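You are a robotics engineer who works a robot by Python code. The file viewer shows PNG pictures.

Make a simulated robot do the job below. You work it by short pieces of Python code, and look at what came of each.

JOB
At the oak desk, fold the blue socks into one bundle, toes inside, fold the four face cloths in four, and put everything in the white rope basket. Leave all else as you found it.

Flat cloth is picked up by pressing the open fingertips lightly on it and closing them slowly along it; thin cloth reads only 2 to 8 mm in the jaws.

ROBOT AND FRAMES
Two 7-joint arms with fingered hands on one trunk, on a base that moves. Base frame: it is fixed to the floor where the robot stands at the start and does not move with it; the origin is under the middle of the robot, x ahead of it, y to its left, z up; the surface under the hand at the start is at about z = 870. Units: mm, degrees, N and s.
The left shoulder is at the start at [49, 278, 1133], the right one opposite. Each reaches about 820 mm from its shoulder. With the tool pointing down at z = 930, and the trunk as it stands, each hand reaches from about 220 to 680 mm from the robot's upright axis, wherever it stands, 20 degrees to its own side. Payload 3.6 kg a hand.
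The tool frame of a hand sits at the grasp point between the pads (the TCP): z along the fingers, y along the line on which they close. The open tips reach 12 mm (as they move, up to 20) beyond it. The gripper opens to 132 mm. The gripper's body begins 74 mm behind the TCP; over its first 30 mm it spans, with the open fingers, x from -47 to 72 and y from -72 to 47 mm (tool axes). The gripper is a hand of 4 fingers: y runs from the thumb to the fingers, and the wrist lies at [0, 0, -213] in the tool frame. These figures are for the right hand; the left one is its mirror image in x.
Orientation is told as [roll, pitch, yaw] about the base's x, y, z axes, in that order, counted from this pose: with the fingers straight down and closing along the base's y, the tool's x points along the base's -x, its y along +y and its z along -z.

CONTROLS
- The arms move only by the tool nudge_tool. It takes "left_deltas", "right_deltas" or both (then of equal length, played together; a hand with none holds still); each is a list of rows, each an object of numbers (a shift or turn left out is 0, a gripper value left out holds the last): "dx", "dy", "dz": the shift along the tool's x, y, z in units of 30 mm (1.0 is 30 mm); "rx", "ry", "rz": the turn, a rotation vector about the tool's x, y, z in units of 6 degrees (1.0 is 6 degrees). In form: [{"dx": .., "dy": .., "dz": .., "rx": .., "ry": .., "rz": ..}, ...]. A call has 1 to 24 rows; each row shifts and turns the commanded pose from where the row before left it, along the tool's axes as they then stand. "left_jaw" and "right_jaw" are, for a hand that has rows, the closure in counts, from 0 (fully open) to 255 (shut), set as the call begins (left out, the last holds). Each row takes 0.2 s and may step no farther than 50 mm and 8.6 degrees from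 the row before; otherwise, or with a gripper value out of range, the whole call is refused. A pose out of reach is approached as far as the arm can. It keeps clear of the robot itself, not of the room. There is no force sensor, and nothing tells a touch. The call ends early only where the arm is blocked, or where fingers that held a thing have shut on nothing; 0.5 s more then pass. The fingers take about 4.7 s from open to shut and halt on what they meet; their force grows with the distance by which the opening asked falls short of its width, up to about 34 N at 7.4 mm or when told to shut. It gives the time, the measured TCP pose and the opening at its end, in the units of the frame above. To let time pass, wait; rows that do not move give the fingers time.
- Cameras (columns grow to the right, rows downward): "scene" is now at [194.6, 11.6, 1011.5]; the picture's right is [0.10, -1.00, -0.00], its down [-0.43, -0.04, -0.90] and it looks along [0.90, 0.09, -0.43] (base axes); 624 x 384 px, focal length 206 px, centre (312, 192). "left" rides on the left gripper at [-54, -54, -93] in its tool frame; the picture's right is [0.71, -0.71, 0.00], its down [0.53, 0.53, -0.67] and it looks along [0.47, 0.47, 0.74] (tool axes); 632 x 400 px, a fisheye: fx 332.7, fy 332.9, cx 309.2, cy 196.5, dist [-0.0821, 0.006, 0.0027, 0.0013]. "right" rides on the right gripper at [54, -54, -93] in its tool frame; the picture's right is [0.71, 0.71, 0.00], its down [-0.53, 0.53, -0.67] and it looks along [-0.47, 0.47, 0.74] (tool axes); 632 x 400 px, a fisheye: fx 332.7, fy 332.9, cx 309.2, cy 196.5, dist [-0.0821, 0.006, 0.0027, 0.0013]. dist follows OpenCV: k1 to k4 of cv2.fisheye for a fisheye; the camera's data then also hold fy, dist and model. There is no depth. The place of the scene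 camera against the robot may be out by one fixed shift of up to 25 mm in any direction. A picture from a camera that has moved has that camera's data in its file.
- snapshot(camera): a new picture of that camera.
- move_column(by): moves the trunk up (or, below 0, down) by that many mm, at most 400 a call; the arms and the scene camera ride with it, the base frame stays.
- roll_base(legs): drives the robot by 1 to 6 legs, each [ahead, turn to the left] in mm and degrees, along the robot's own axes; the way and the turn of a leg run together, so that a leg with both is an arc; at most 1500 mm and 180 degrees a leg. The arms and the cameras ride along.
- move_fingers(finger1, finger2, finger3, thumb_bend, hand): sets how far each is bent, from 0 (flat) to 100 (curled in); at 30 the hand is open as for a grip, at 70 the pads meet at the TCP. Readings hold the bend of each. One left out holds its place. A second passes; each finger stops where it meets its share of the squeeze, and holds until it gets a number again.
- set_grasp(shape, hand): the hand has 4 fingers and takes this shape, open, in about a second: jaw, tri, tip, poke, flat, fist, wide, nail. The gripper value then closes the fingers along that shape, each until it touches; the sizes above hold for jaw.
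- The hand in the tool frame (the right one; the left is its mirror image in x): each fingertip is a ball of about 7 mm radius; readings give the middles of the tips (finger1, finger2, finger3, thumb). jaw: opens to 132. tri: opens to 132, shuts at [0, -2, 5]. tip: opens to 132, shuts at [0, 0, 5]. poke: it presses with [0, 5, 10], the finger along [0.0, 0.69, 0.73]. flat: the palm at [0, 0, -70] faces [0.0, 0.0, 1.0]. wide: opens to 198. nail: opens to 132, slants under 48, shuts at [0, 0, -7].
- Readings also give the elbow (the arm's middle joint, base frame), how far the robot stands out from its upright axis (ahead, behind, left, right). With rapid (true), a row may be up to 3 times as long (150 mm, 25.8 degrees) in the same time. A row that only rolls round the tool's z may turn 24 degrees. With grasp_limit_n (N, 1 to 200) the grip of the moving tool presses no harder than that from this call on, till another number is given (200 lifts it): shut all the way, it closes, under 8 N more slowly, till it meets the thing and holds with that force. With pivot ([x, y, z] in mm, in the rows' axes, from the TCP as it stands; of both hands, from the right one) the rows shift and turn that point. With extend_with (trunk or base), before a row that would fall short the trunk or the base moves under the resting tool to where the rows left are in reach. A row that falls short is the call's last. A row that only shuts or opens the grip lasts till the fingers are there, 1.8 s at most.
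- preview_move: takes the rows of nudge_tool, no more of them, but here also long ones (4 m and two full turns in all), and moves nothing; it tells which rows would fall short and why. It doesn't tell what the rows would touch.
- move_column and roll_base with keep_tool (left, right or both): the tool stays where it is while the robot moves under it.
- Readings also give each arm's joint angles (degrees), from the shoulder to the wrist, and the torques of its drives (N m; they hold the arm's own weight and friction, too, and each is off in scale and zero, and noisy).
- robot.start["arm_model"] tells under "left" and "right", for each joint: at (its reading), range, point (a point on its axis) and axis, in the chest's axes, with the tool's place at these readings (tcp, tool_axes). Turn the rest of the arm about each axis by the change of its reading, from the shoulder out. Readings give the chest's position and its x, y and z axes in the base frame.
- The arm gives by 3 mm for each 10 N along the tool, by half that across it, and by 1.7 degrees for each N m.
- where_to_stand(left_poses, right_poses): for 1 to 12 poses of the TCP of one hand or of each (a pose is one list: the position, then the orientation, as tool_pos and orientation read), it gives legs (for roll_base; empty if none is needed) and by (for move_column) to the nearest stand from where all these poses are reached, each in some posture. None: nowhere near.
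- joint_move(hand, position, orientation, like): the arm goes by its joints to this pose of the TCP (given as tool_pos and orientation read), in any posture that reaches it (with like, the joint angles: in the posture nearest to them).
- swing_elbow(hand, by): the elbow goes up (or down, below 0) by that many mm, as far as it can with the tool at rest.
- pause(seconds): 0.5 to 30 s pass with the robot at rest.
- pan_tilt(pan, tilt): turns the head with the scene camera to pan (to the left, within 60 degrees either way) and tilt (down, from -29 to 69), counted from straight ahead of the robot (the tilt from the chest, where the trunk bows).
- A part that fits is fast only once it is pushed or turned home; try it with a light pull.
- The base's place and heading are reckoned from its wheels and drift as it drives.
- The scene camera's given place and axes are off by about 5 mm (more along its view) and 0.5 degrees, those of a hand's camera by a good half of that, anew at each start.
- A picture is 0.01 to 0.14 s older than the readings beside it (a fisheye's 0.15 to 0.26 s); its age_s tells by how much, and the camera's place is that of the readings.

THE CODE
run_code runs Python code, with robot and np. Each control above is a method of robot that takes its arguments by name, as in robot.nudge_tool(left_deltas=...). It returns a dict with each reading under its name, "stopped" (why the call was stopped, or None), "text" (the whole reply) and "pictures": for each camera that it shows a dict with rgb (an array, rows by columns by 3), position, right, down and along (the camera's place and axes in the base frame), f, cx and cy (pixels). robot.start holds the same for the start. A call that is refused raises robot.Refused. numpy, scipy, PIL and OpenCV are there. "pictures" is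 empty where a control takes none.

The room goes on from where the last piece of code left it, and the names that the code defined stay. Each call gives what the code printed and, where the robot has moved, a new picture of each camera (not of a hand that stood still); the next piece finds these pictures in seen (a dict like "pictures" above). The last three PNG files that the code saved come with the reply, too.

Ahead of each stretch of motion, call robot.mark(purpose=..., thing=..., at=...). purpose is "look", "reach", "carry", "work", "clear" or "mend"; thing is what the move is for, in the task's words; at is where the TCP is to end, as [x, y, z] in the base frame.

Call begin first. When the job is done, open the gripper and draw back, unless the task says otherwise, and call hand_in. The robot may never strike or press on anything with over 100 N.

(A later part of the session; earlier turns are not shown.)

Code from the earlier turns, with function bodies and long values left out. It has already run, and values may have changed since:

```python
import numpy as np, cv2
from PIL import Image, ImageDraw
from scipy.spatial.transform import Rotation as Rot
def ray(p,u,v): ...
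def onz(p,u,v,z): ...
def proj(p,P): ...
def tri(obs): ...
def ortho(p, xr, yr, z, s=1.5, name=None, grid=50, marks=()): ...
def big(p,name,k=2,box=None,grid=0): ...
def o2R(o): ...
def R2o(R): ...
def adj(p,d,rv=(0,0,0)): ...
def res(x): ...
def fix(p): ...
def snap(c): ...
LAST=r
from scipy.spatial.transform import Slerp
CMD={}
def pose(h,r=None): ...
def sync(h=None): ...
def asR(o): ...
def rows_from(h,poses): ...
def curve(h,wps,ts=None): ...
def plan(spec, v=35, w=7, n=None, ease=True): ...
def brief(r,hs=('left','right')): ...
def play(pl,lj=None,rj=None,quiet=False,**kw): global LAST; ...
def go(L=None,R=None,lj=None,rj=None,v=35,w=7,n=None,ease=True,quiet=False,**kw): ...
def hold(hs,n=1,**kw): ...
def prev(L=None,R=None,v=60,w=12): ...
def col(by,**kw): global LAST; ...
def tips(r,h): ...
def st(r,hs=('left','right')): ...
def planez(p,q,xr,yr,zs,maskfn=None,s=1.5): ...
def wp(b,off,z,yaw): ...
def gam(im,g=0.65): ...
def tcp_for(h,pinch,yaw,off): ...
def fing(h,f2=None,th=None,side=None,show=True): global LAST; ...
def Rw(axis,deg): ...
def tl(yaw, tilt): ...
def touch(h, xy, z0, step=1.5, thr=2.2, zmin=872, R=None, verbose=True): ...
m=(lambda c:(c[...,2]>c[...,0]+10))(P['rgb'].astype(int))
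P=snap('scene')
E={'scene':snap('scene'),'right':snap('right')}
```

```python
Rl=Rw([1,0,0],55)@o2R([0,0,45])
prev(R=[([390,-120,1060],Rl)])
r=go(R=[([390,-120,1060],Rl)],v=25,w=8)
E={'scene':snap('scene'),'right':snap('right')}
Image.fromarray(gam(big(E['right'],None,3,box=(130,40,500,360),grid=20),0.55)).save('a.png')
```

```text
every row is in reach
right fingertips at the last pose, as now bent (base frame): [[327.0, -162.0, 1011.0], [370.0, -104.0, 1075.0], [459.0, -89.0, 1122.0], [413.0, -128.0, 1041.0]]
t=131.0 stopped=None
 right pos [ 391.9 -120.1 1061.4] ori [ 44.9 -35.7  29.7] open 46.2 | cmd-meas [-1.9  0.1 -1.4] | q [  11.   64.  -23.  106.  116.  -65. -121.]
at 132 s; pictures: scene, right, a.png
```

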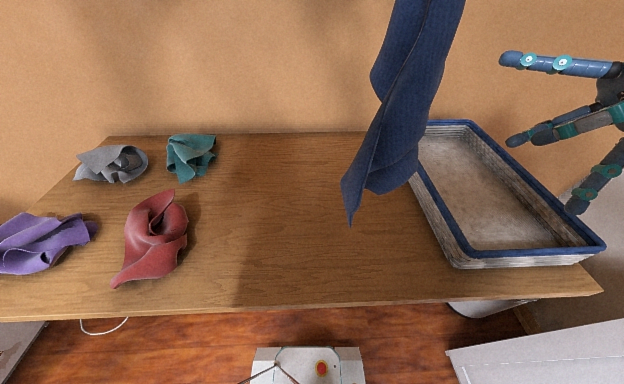

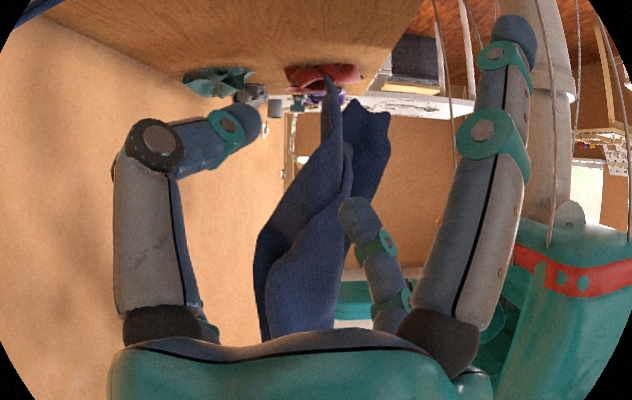

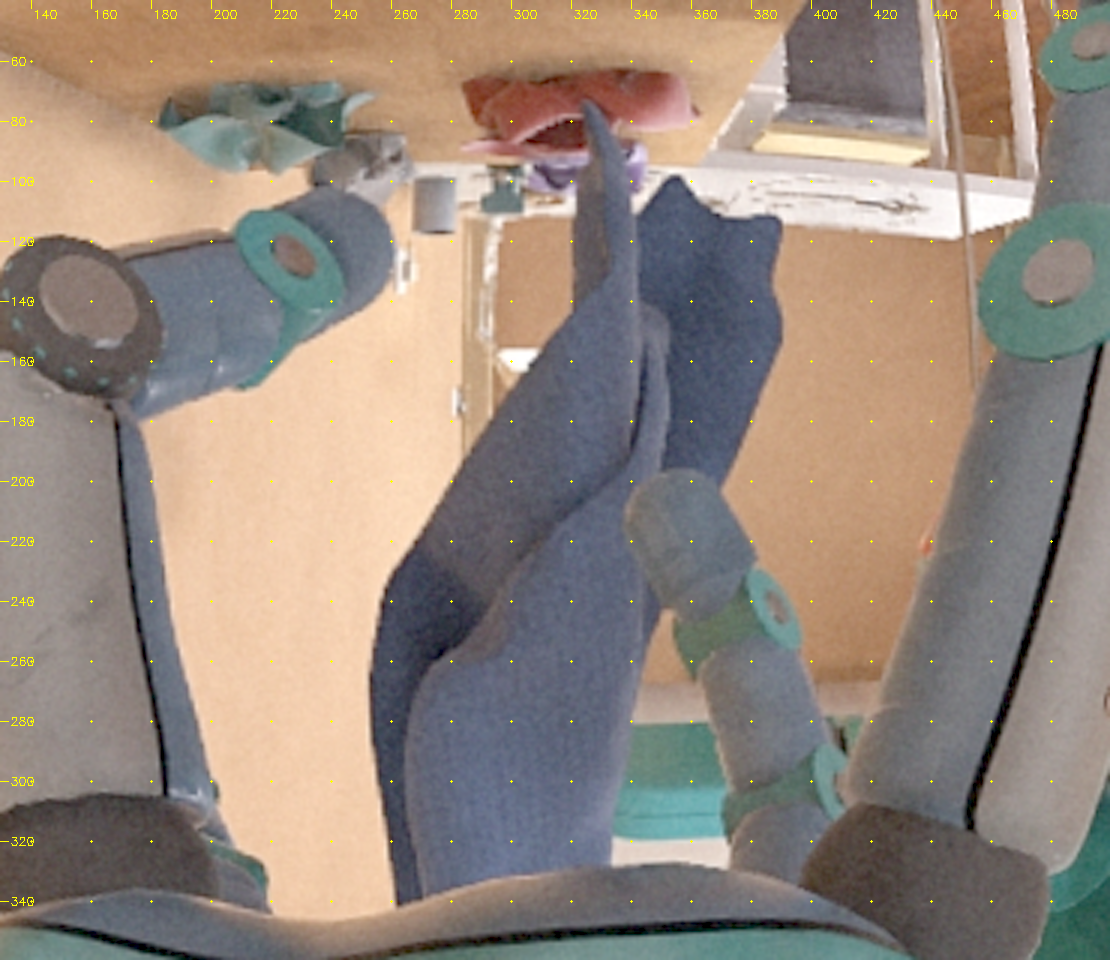

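```python
S_,R_=E['scene'],E['right']
for n,a,b in [('B horn',(351,227),(355,98)),('B horn2',(351,227),(388,112)),('piece2 tip',(378,192),(325,74)),('piece2 tip b',(364,187),(325,74)),('piece1 end',(372,170),(346,142)),('piece1 end b',(420,138),(346,142)),('piece2 corner',(416,165),(333,128)),('heelB',(368,75),(255,250))]:
    print(n,tri([(S_,*a),(R_,*b)]))
print(CMD['left'][0])
im=big(S_,None,5,box=(320,0,480,240),grid=20); a=gam(im,0.5)
im=big(np.ascontiguousarray(R_['rgb'][::-1,::-1]),None,4,box=(220,50,400,350)); b=gam(im,0.5)
Image.fromarray(np.hstack([a,b])).save('a.png')
```

```text
B horn (array([334.4,  89.6, 982.3]), [14.5, 14.5])
B horn2 (array([ 309.6,   92.8, 1001. ]), [3.0, 3.0])
piece2 tip (array([379.1,  41.1, 977.4]), [0.5, 0.5])
piece2 tip b (array([382.5,  59.2, 976.3]), [5.0, 5.0])
piece1 end (array([ 359.3,   66.6, 1036.7]), [0.5, 0.5])
piece1 end b (array([ 374.1,   12.2, 1051.4]), [15.6, 15.6])
piece2 corner (array([ 375.5,    7.7, 1029.4]), [0.9, 0.9])
heelB (array([ 440.6,   67.6, 1124.5]), [15.2, 15.2])
[ 409.6   69.9 1294.7]
at 132 s; pictures: a.png
```

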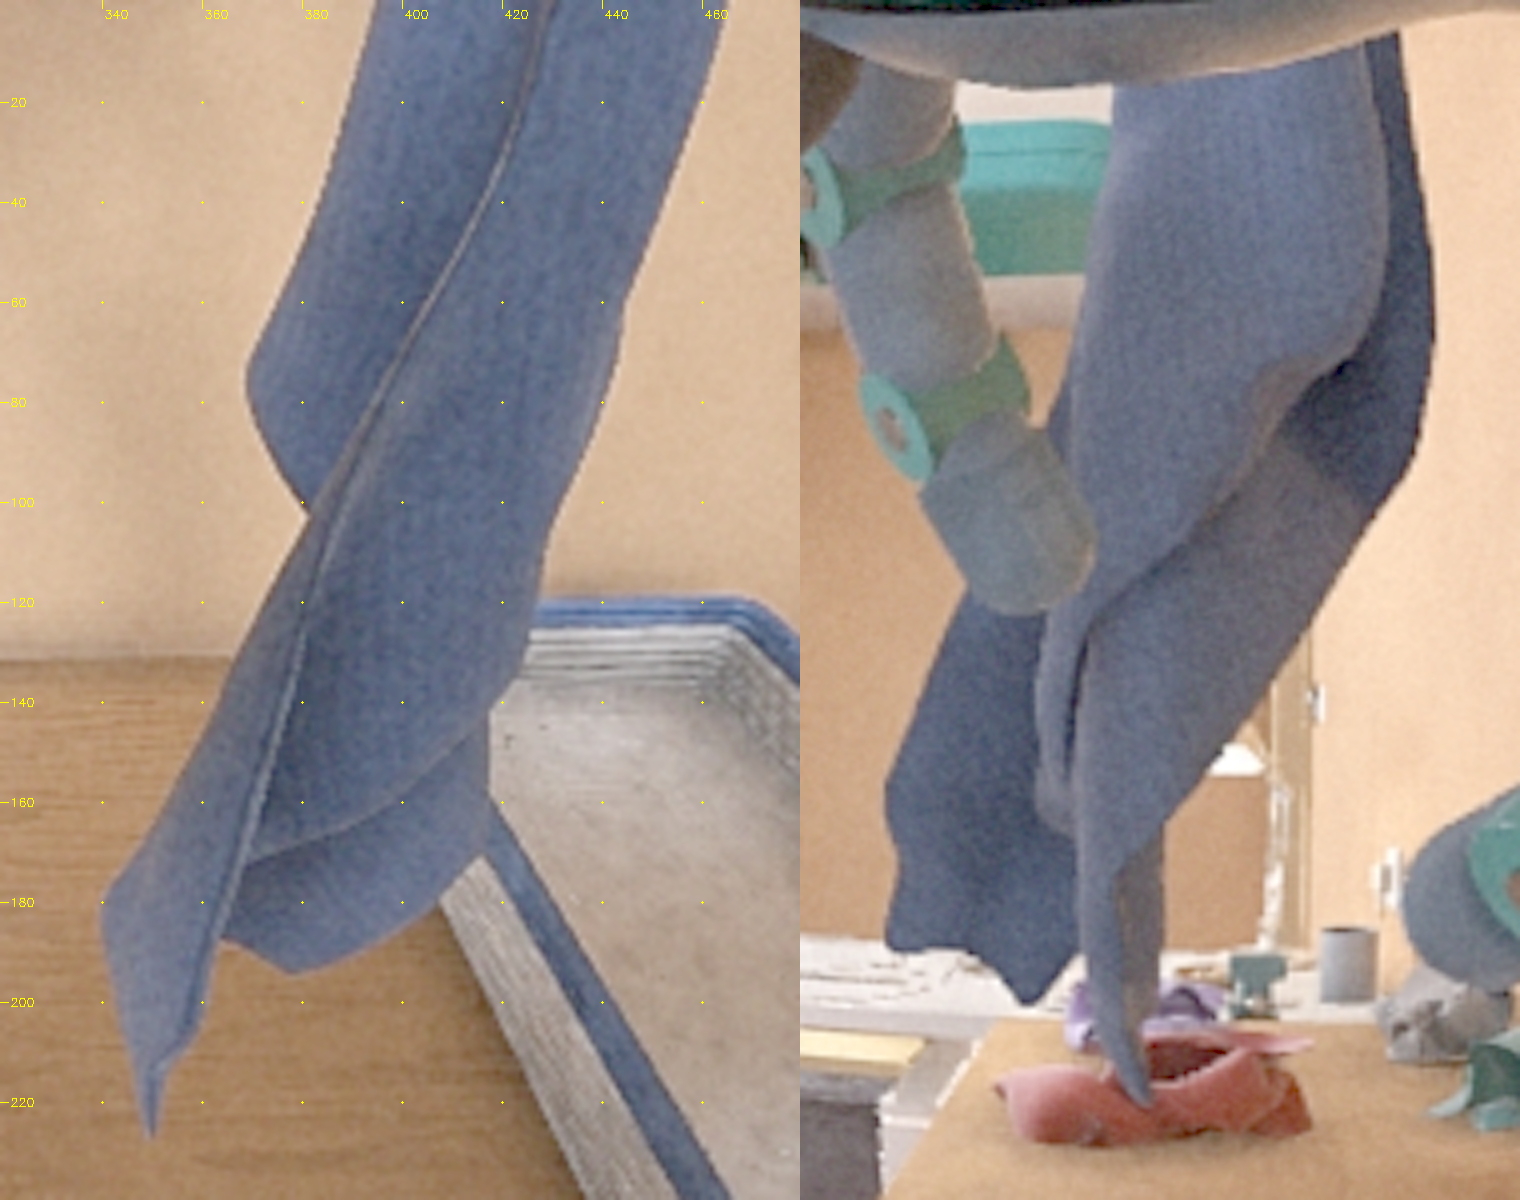

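```python
robot.mark(purpose='mend',thing='lay the pair of socks out flat',at=[492,305,895])
Lw=[[372,5,1200,-32,0,-20],[420,50,1140,-28,0,-20],[474,120,1062,-20,0,-12],[485,205,980,-10,0,-4],[492,308,900,0,0,0]]
R1=o2R([0,0,-30]); sl=Slerp([0,1],Rot.from_matrix([CMD['right'][1],R1]))
Rr=[([395+k,-120-16*(k+1),1062],sl((k+1)/5).as_matrix()) for k in range(5)]
prev(L=Lw,R=Rr)
r=go(L=Lw,R=Rr,v=24)
P=snap('scene'); Image.fromarray(gam(ortho(P,(250,600),(-100,400),872,2.4,None,grid=50))).save('a.png')
```

```text
every row is in reach
left fingertips at the last pose, as now bent (base frame): [[568.0, 309.0, 898.0], [493.0, 313.0, 898.0], [418.0, 308.0, 897.0], [493.0, 297.0, 898.0]]
right fingertips at the last pose, as now bent (base frame): [[321.0, -154.0, 1069.0], [416.0, -174.0, 1058.0], [484.0, -248.0, 1073.0], [386.0, -226.0, 1058.0]]
t=139.3 stopped=None
 left pos [493.1 308.5 901.1] ori [ 0.2 -0.3  0. ] open 5.2 | cmd-meas [-1.1 -0.5 -1.1] | q [  61.   32.  -84.   78. -109.   67.  -28.]
 right pos [ 400.2 -200.4 1063.3] ori [ -0.1  -0.3 -29.9] open 46.2 | cmd-meas [-1.2  0.4 -1.3] | q [ 35.  72. -42. 120.  75. -90. -10.]
at 139 s; pictures: scene, right, left, a.png
```

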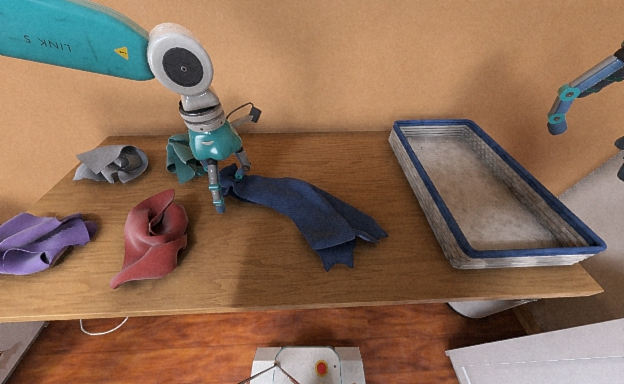

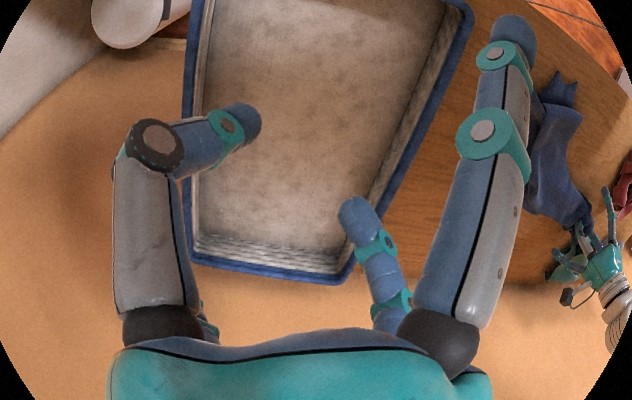

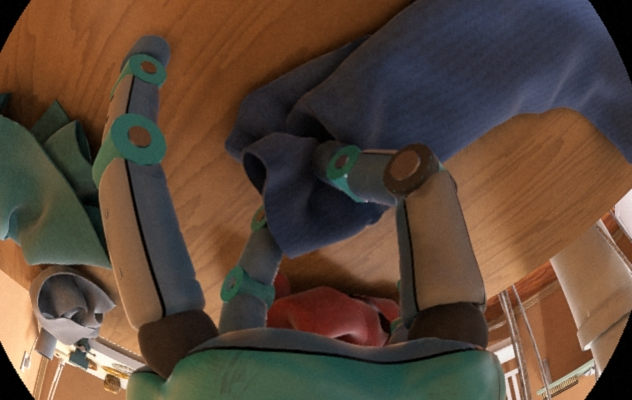

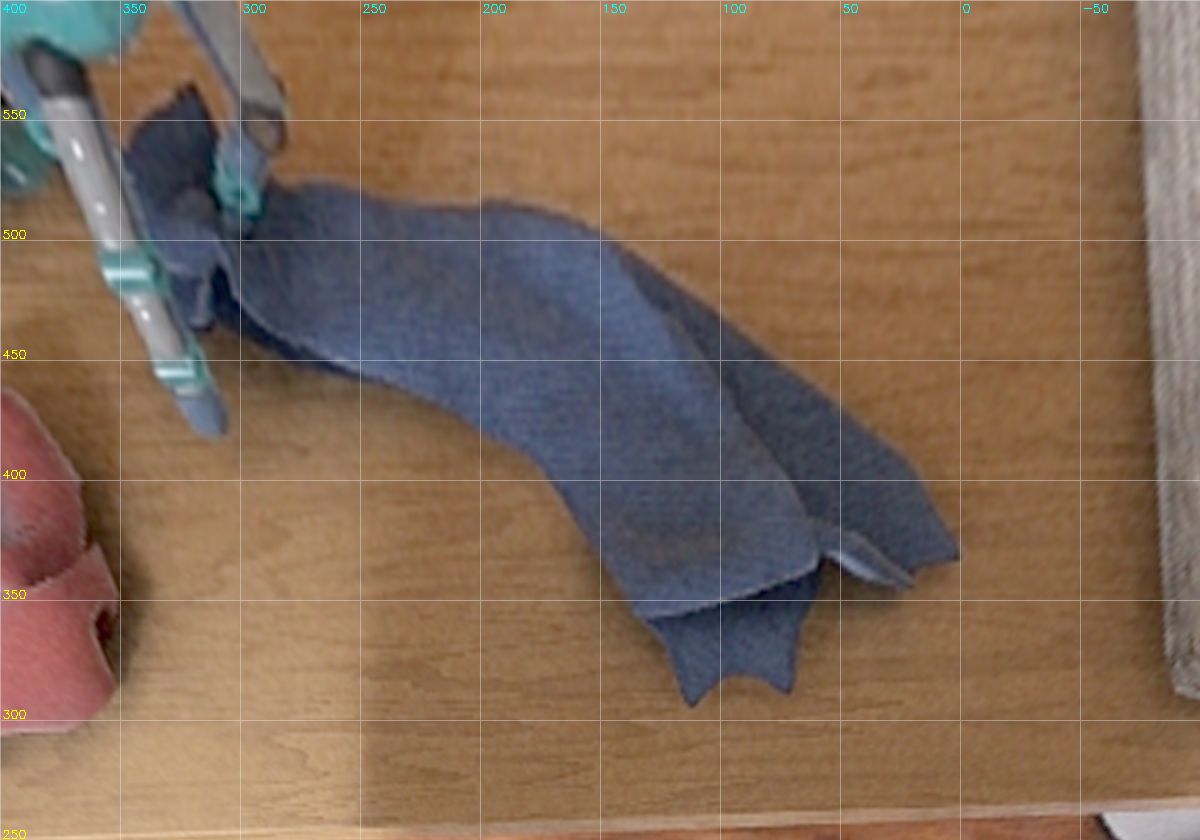

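```python
robot.mark(purpose='reach',thing='the toe of the upper sock',at=[322,92,880])
Rr=[[370,-40,1020,0,0,-55],[326,80,960,0,0,-82],[322,92,925,0,0,-85]]
prev(R=Rr+[[322,92,880,0,0,-85],[390,130,960,0,0,-80],[462,180,895,0,0,-70]])
r=go(R=Rr,rj=208,v=32)
p=snap('right'); Image.fromarray(gam(ortho(p,(260,440),(-20,200),870,4,None,grid=20,marks=list(tips(LAST,'right'))))).save('a.png')
```

```text
every row is in reach
right fingertips at the last pose, as now bent (base frame): [[434.0, 266.0, 903.0], [494.0, 190.0, 892.0], [498.0, 89.0, 906.0], [437.0, 169.0, 892.0]]
t=142.3 stopped=None
 right pos [324.7  92.2 925.7] ori [  0.3  -0.2 -84.8] open 23.8 | cmd-meas [-2.7 -0.2 -0.7] | q [ 40.  21. -70. 107.  44. -96.  78.]
at 142 s; pictures: scene, right, a.png
```

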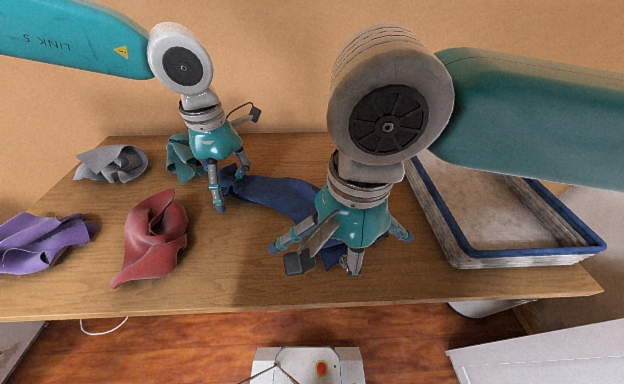

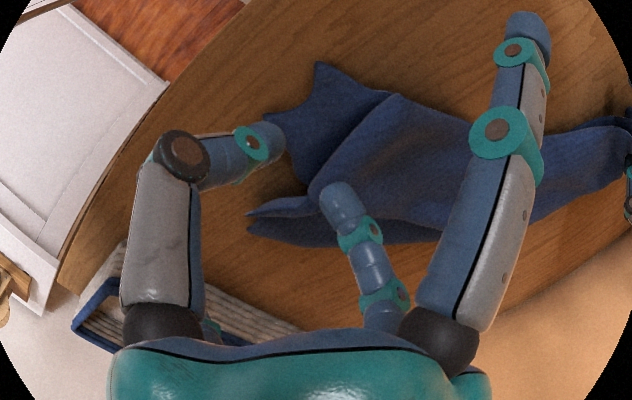

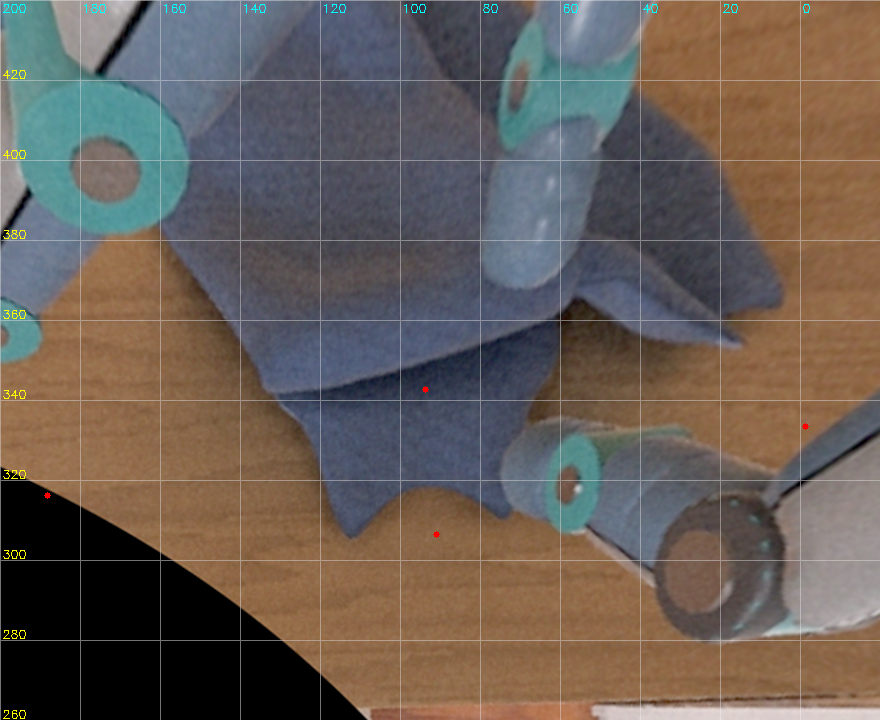

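```python
sync('right')
r=go(R=[[321,93,890,0,0,-85],[321,93,878,0,0,-85]],v=10,quiet=True); st(r,['right'])
if r['right_tool_pos'][2]-878<2.2: r=touch('right',[321,93],876.5)
r=hold(['right'],n=5,rj=255,quiet=True); st(r,['right'])
p=snap('right'); Image.fromarray(gam(big(p,None,3,box=(150,40,500,300)),0.55)).save('a.png')
```

```text
right cmd z 878.0 meas [321.4  93.  881.1] ori [  0.3   0.3 -85.4] open 24.9 tips [-0.7 17.   3.7] [  0.3 -18.3   4.7] tq [6.16, 0.08, 2.06, 1.87, 0.02, 0.21, 0.09]
  right cmd z 878.0 meas [322.7  93.9 883.8] ori [  0.7   0.4 -85.3] open 0.0 tips [0.5 2.4 7.6] [-0.9 -4.5  6.8] tq [3.81, 0.51, -0.1, 0.26, 0.5, 0.04, 0.05]
at 147 s; pictures: scene, right, a.png
```

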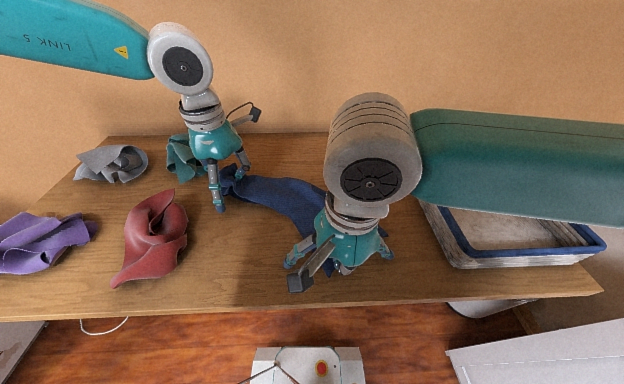

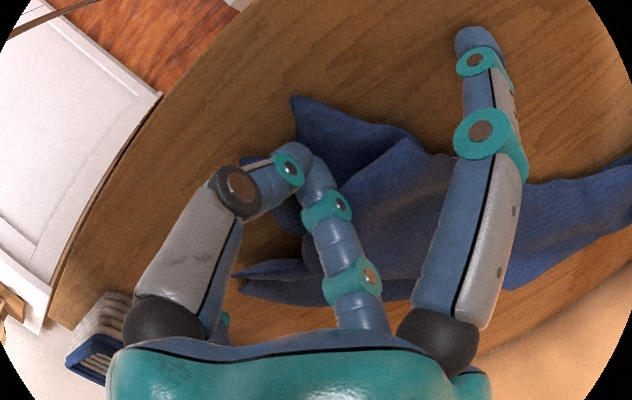

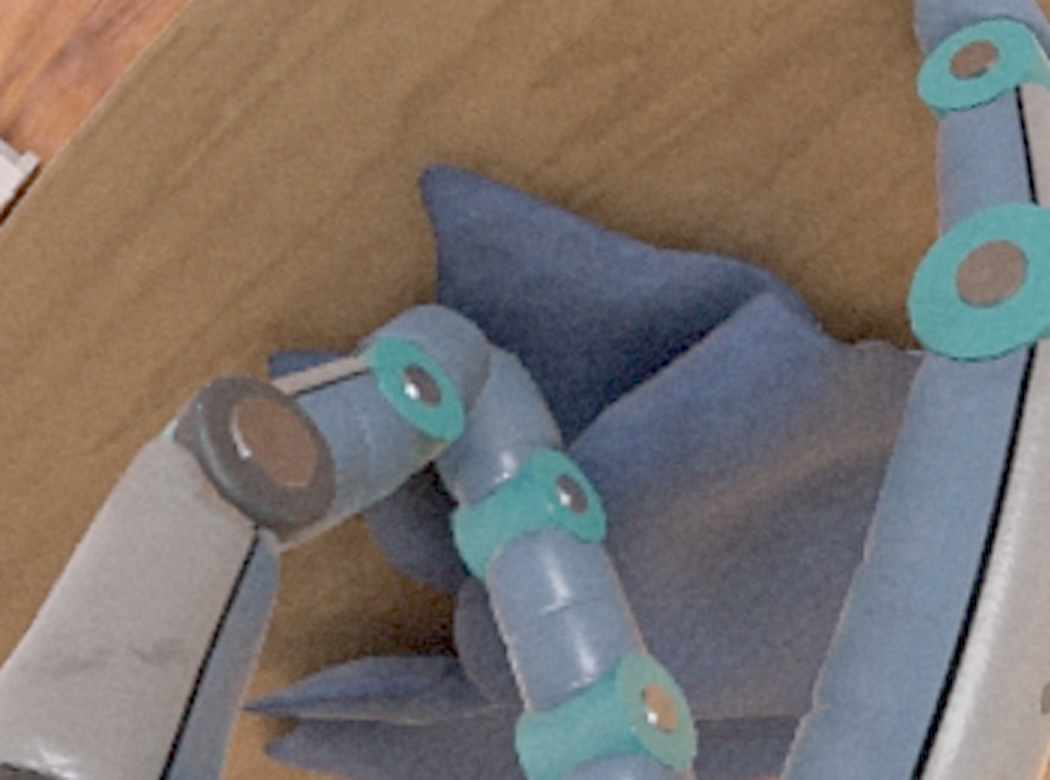

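```python
robot.mark(purpose='mend',thing='the toe of the upper sock, missed',at=[330,93,880])
r=go(R=[[322,93,898,0,0,-85],[329,93,900,0,0,-85]],rj=205,n=5,quiet=True); st(r,['right'])
p=snap('right'); Image.fromarray(gam(ortho(p,(260,440),(-20,200),871,4,None,grid=20,marks=list(tips(LAST,'right'))))).save('a.png')
```

```text
right cmd z 900.0 meas [328.7  92.8 900.2] ori [  0.2   0.3 -85.3] open 25.3 tips [-0.2 18.5  5.1] [  0.  -19.5   4.7] tq [8.51, -0.73, 3.52, 2.79, -0.09, -0.04, 0.08]
at 148 s; pictures: scene, right, a.png
```

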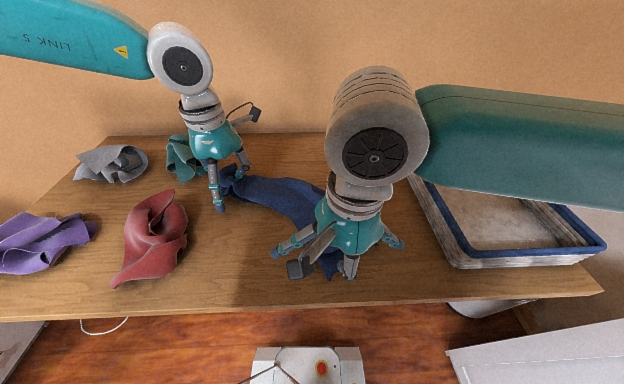

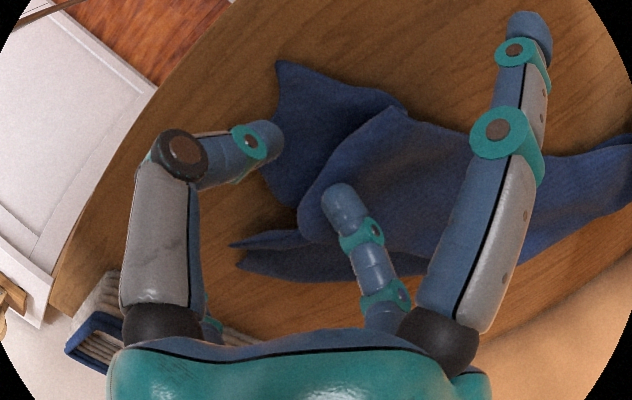

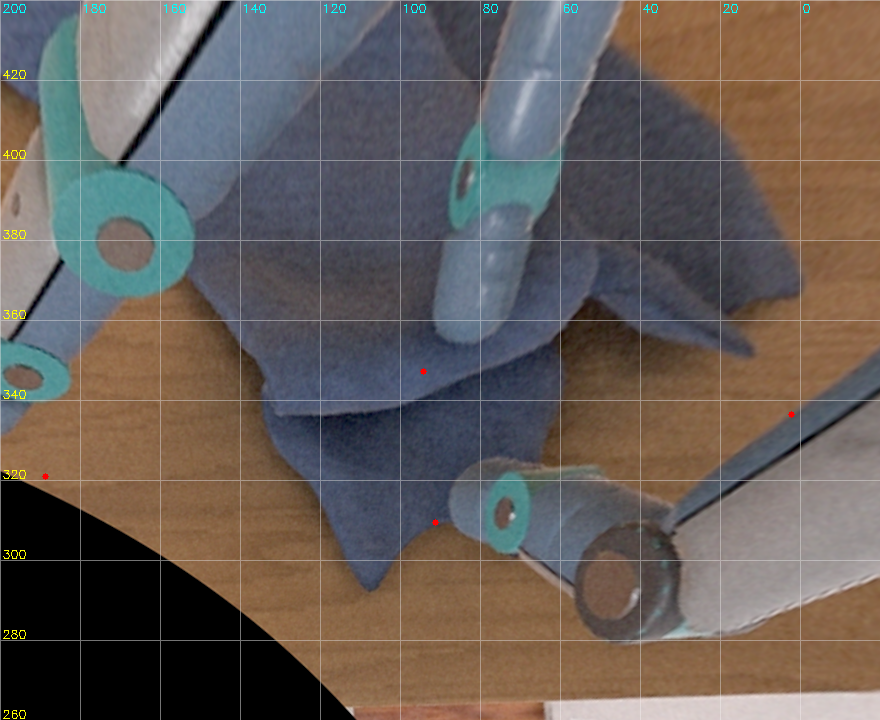

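```python
def Rp(yaw,a=0,b=0): return o2R([0,0,yaw])@Rw([1,0,0],a)@Rw([0,1,0],b)
r=go(R=[([336,95,892],Rp(-85,-4)),([336,95,879],Rp(-85,-4))],v=10,quiet=True); st(r,['right'])
r=hold(['right'],n=5,rj=255,quiet=True); st(r,['right'])
p=snap('right'); Image.fromarray(gam(big(p,None,3,box=(150,40,500,300)),0.55)).save('a.png')
```

```text
right cmd z 879.0 meas [335.3  94.9 882.3] ori [  3.7   0.  -85.2] open 26.2 tips [-0.2 18.5  5.1] [  0.2 -18.3   4.1] tq [6.97, 0.07, 2.28, 1.07, -0.2, 0.28, 0.0]
  right cmd z 879.0 meas [335.2  95.1 880.9] ori [  4.    0.1 -85.2] open 0.1 tips [0.5 8.8 3.7] [0.8 3.5 1.6] tq [7.47, 0.19, 2.67, 1.76, -0.15, -0.04, 0.12]
at 153 s; pictures: scene, right, a.png
```

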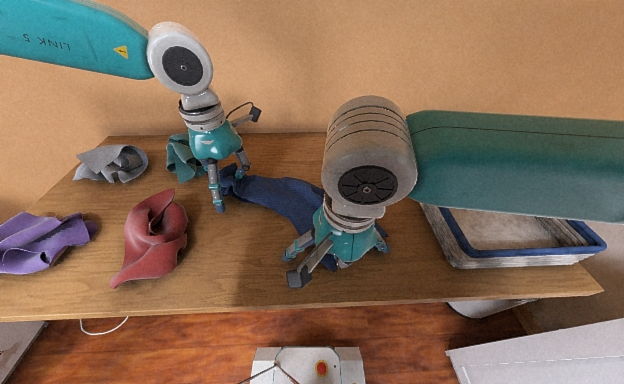

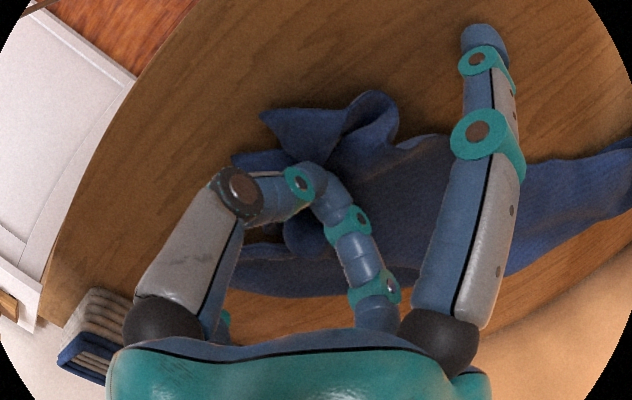

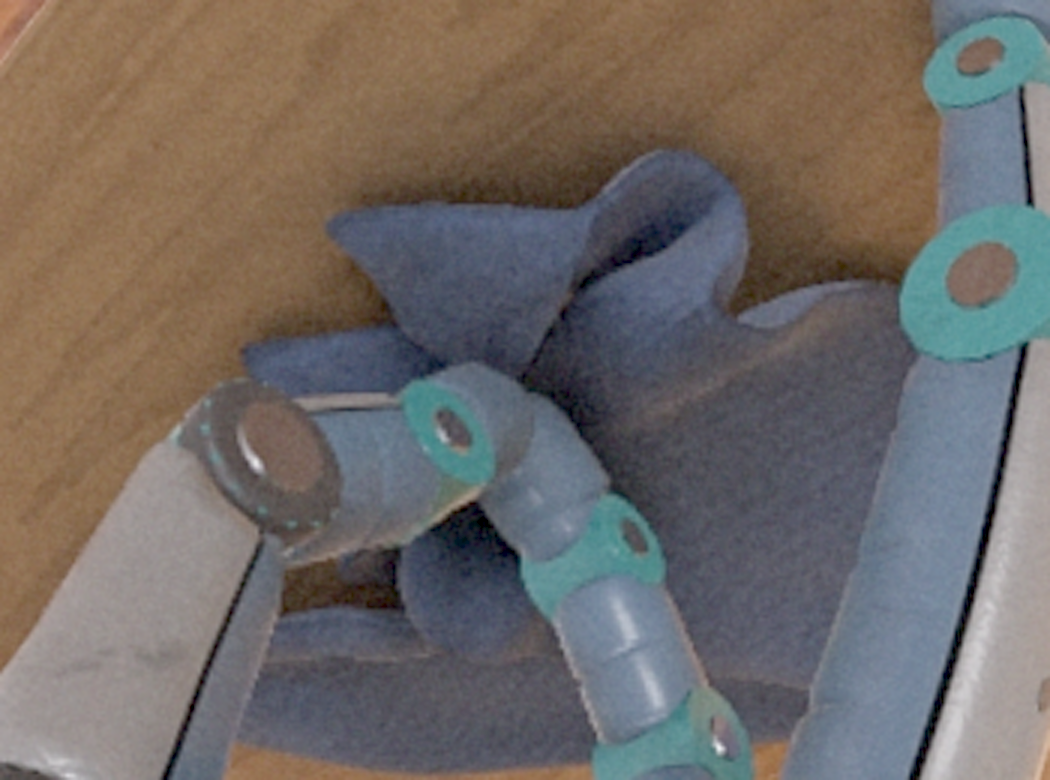

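```python
robot.mark(purpose='work',thing='fold the toe of the upper sock in',at=[462,180,895])
r=go(R=[([343,98,905],Rp(-85,-2)),([362,108,940],Rp(-82,0))],v=14,quiet=True); st(r,['right'])
```

```text
right cmd z 940.0 meas [361.7 107.1 940.2] ori [ -0.2   0.3 -82.2] open 4.6 tips [-0.4  7.7  4. ] [-0.3 -0.2  1.9] tq [9.62, 0.34, 4.06, 2.87, -0.03, 0.01, 0.01]
at 154 s; pictures: scene, right
```

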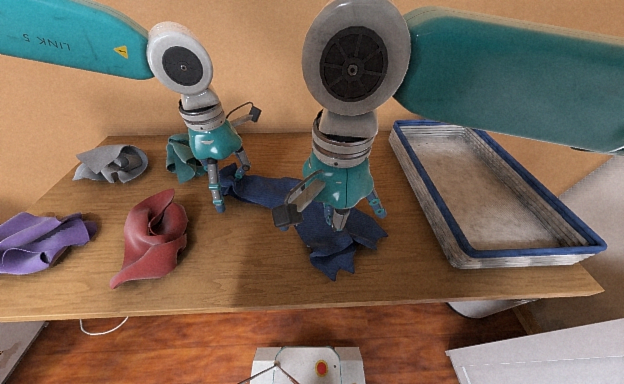

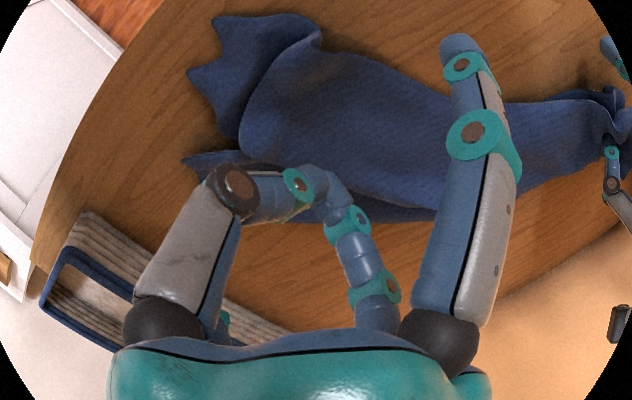

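```python
robot.mark(purpose='mend',thing='the toe of the upper sock, missed',at=[345,100,880])
r=go(R=[([350,102,920],Rp(-82,0)),([346,100,905],Rp(-80,0))],rj=170,n=7,quiet=True); st(r,['right'])
p=snap('right'); Image.fromarray(gam(ortho(p,(260,440),(-20,200),873,4,None,grid=20,marks=list(tips(LAST,'right'))))).save('a.png')
```

```text
right cmd z 905.0 meas [345.7  99.7 905.4] ori [  0.3   0.2 -80.4] open 44.9 tips [ 0.  28.5  4.9] [  0.3 -28.9   5.1] tq [8.83, -0.73, 3.73, 2.65, -0.09, 0.03, 0.09]
at 156 s; pictures: scene, right, a.png
```

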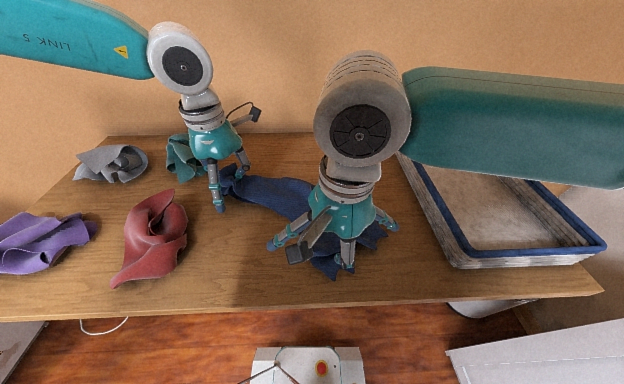

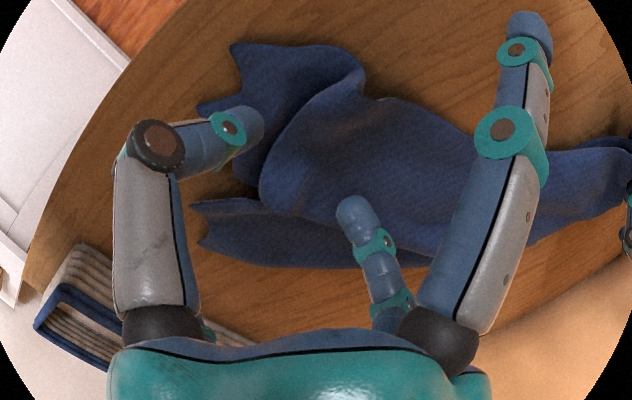

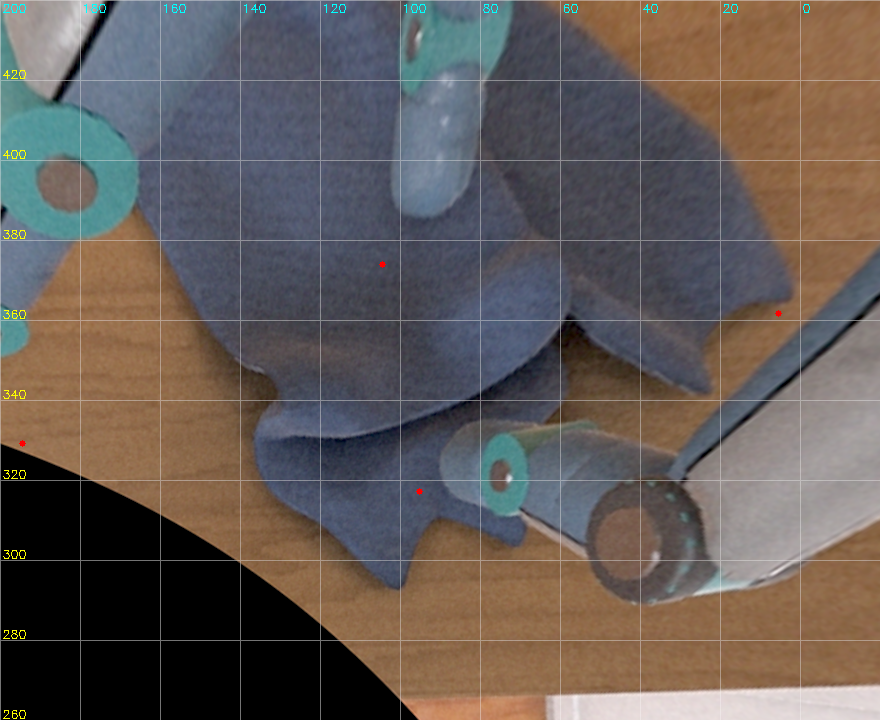

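```python
r=go(R=[([348,100,892],Rp(-80,-1)),([348,100,879],Rp(-80,-1))],v=10,quiet=True); st(r,['right'])
fing('right',76,76,0)
p=snap('right'); Image.fromarray(gam(big(p,None,3,box=(150,40,500,300)),0.55)).save('a.png')
```

```text
right cmd z 879.0 meas [347.9 100.1 881.9] ori [  1.1   0.  -80.4] open 45.1 tips [ 1.1 27.8  5.6] [  0.3 -28.9   5.1] tq [6.93, -0.43, 2.37, 1.37, 0.06, 0.25, 0.02]
t 158.5 right open 84.3 bend [0.0, 67.0, 0.0, 68.0] tips [[97.3, 0.4, -11.8], [-0.3, 12.0, 5.3], [-97.8, 0.1, -11.5], [-0.7, -4.1, 2.9]] pos [349.2, 100.9, 881.7] None
at 159 s; pictures: scene, right, a.png
```

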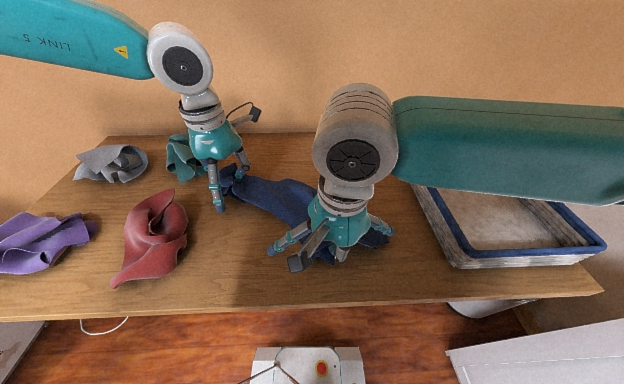

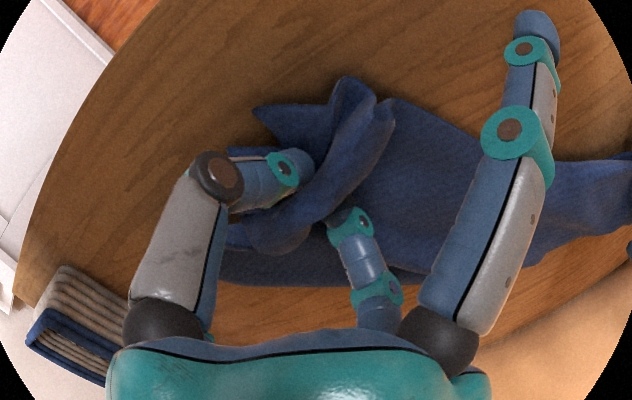

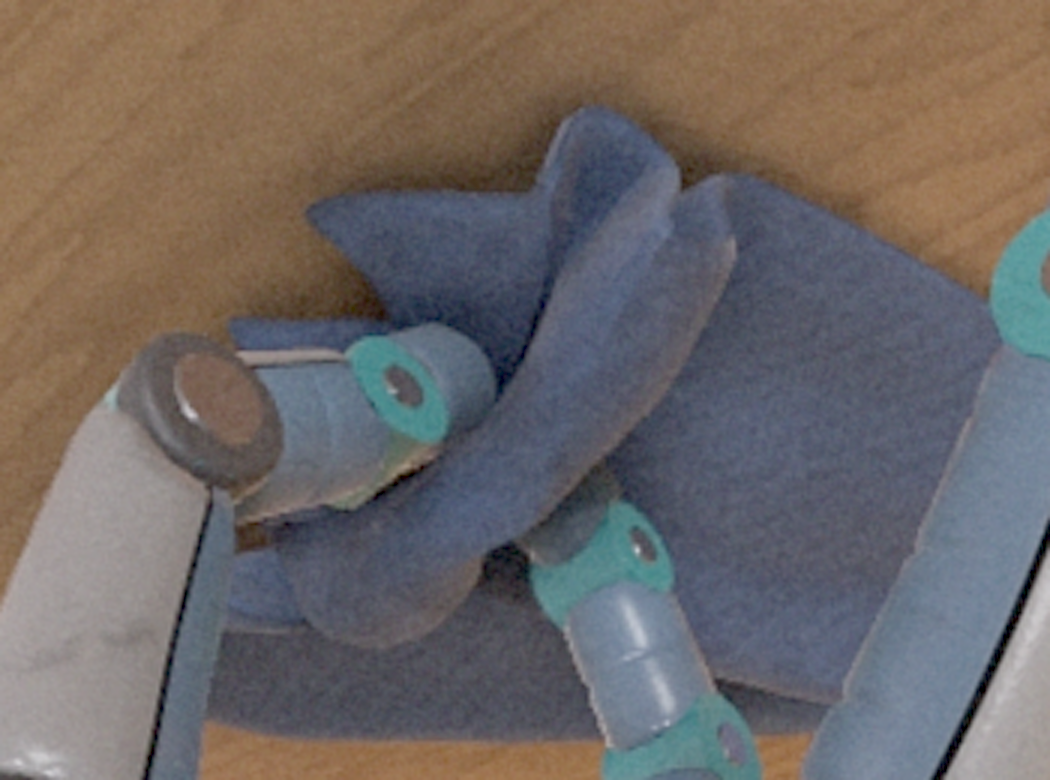

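```python
robot.mark(purpose='work',thing='fold the toe of the upper sock in',at=[452,158,893])
r=go(R=[([356,104,908],Rp(-78)),([395,124,938],Rp(-70)),([436,148,922],Rp(-60)),([452,158,895],Rp(-55))],v=16,quiet=True); st(r,['right'])
```

```text
right cmd z 895.0 meas [451.6 157.  895.4] ori [ -0.1   0.2 -55.2] open 84.5 tips [-0.3 11.2  5.2] [-0.3 -5.2  3.3] tq [12.03, -0.24, 3.67, 2.31, -0.06, -0.03, 0.08]
at 162 s; pictures: scene, right
```

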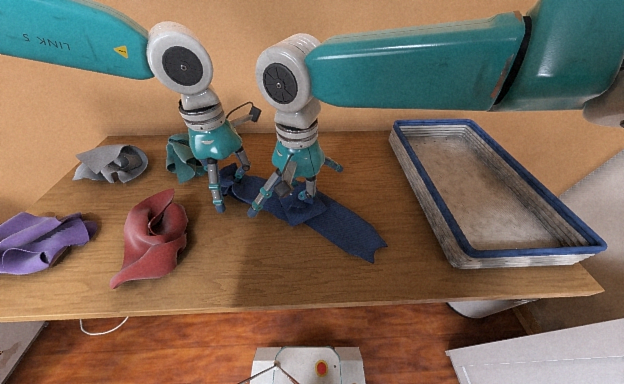

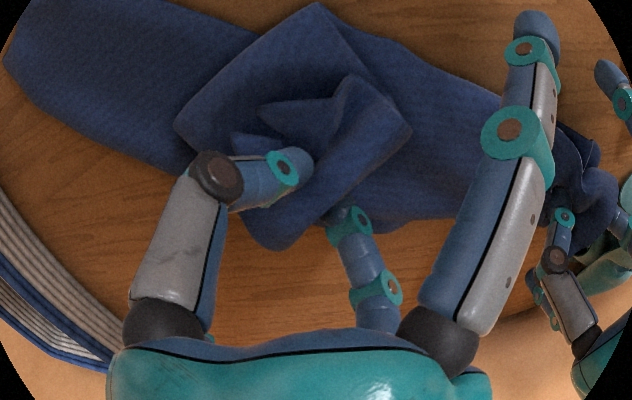

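```python
P=snap('scene'); print([onz(P,u,v,870) for u,v in [(374,263),(388,246)]])
robot.mark(purpose='clear',thing='the toe of the upper sock',at=[440,140,940])
fing('right',57,57)
robot.mark(purpose='reach',thing='the toe of the lower sock',at=[355,52,880])
r=go(R=[([448,153,935],Rp(-55)),([400,95,950],Rp(-53)),([357,52,920],Rp(-52))],v=22,quiet=True)
p=snap('right'); Image.fromarray(gam(ortho(p,(280,520),(-20,260),871,3.4,None,grid=20,marks=list(tips(LAST,'right'))))).save('a.png')
```

```text
[array([319. ,  34.7, 870. ]), array([348.7,   4.6, 870. ])]
t 163.0 right open 89.0 bend [0.0, 56.0, 0.0, 56.0] tips [[97.3, 0.4, -11.8], [0.1, 29.9, 5.2], [-97.8, 0.1, -11.5], [0.5, -30.1, 5.0]] pos [451.6, 157.0, 895.6] None
at 166 s; pictures: scene, right, a.png
```

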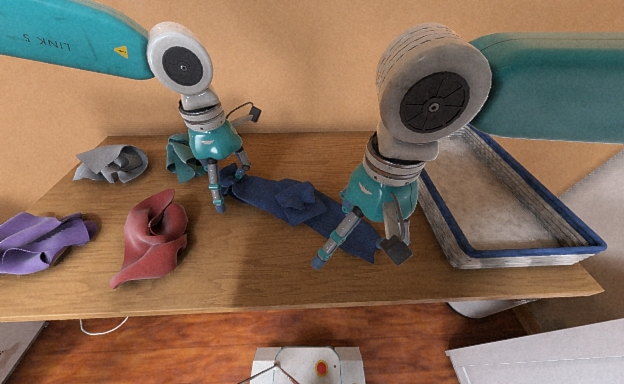

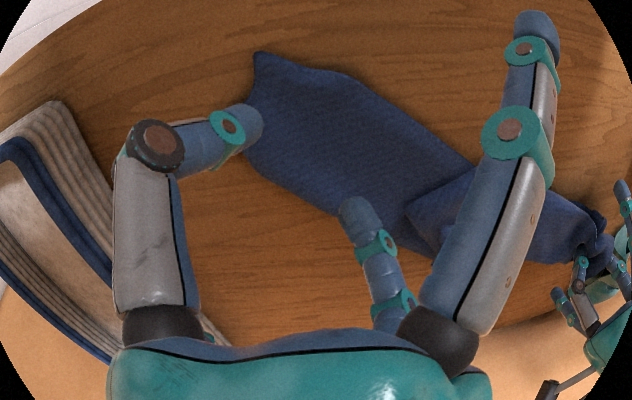

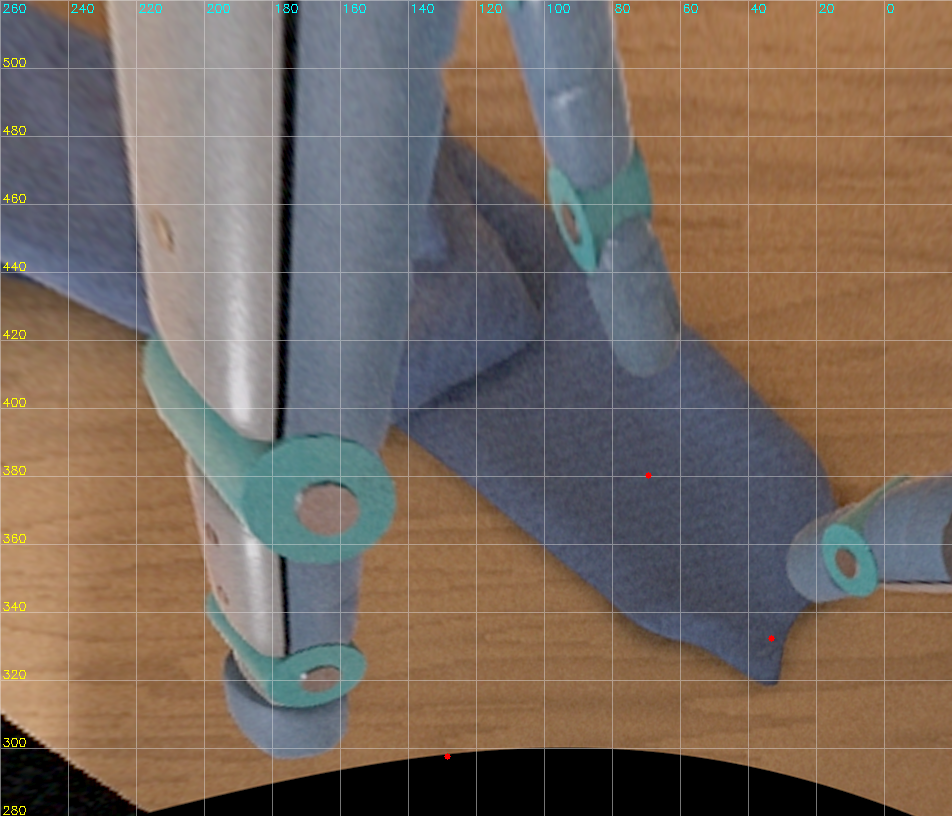

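```python
sync('right')
r=go(R=[([367,52,893],Rp(-42)),([367,52,878.5],Rp(-42))],v=12,quiet=True); st(r,['right'])
a=gam(big(snap('right'),None,3,box=(150,40,500,260)),0.55)
fing('right',76,76)
b=gam(big(snap('right'),None,3,box=(150,40,500,260)),0.55); Image.fromarray(np.vstack([a,b])).save('a.png')
```

```text
right cmd z 878.5 meas [367.5  53.1 881.5] ori [  0.   0. -42.] open 89.0 tips [-0.3 29.4  5.6] [  0.5 -30.1   5. ] tq [7.14, 0.74, 2.33, 1.12, -0.03, 0.11, 0.03]
t 168.2 right open 84.3 bend [0.0, 68.0, 0.0, 68.0] tips [[97.3, 0.4, -11.8], [0.2, 10.9, 5.1], [-97.8, 0.1, -11.5], [-0.9, -3.7, 3.3]] pos [368.3, 54.5, 881.0] None
at 168 s; pictures: scene, right, a.png
```

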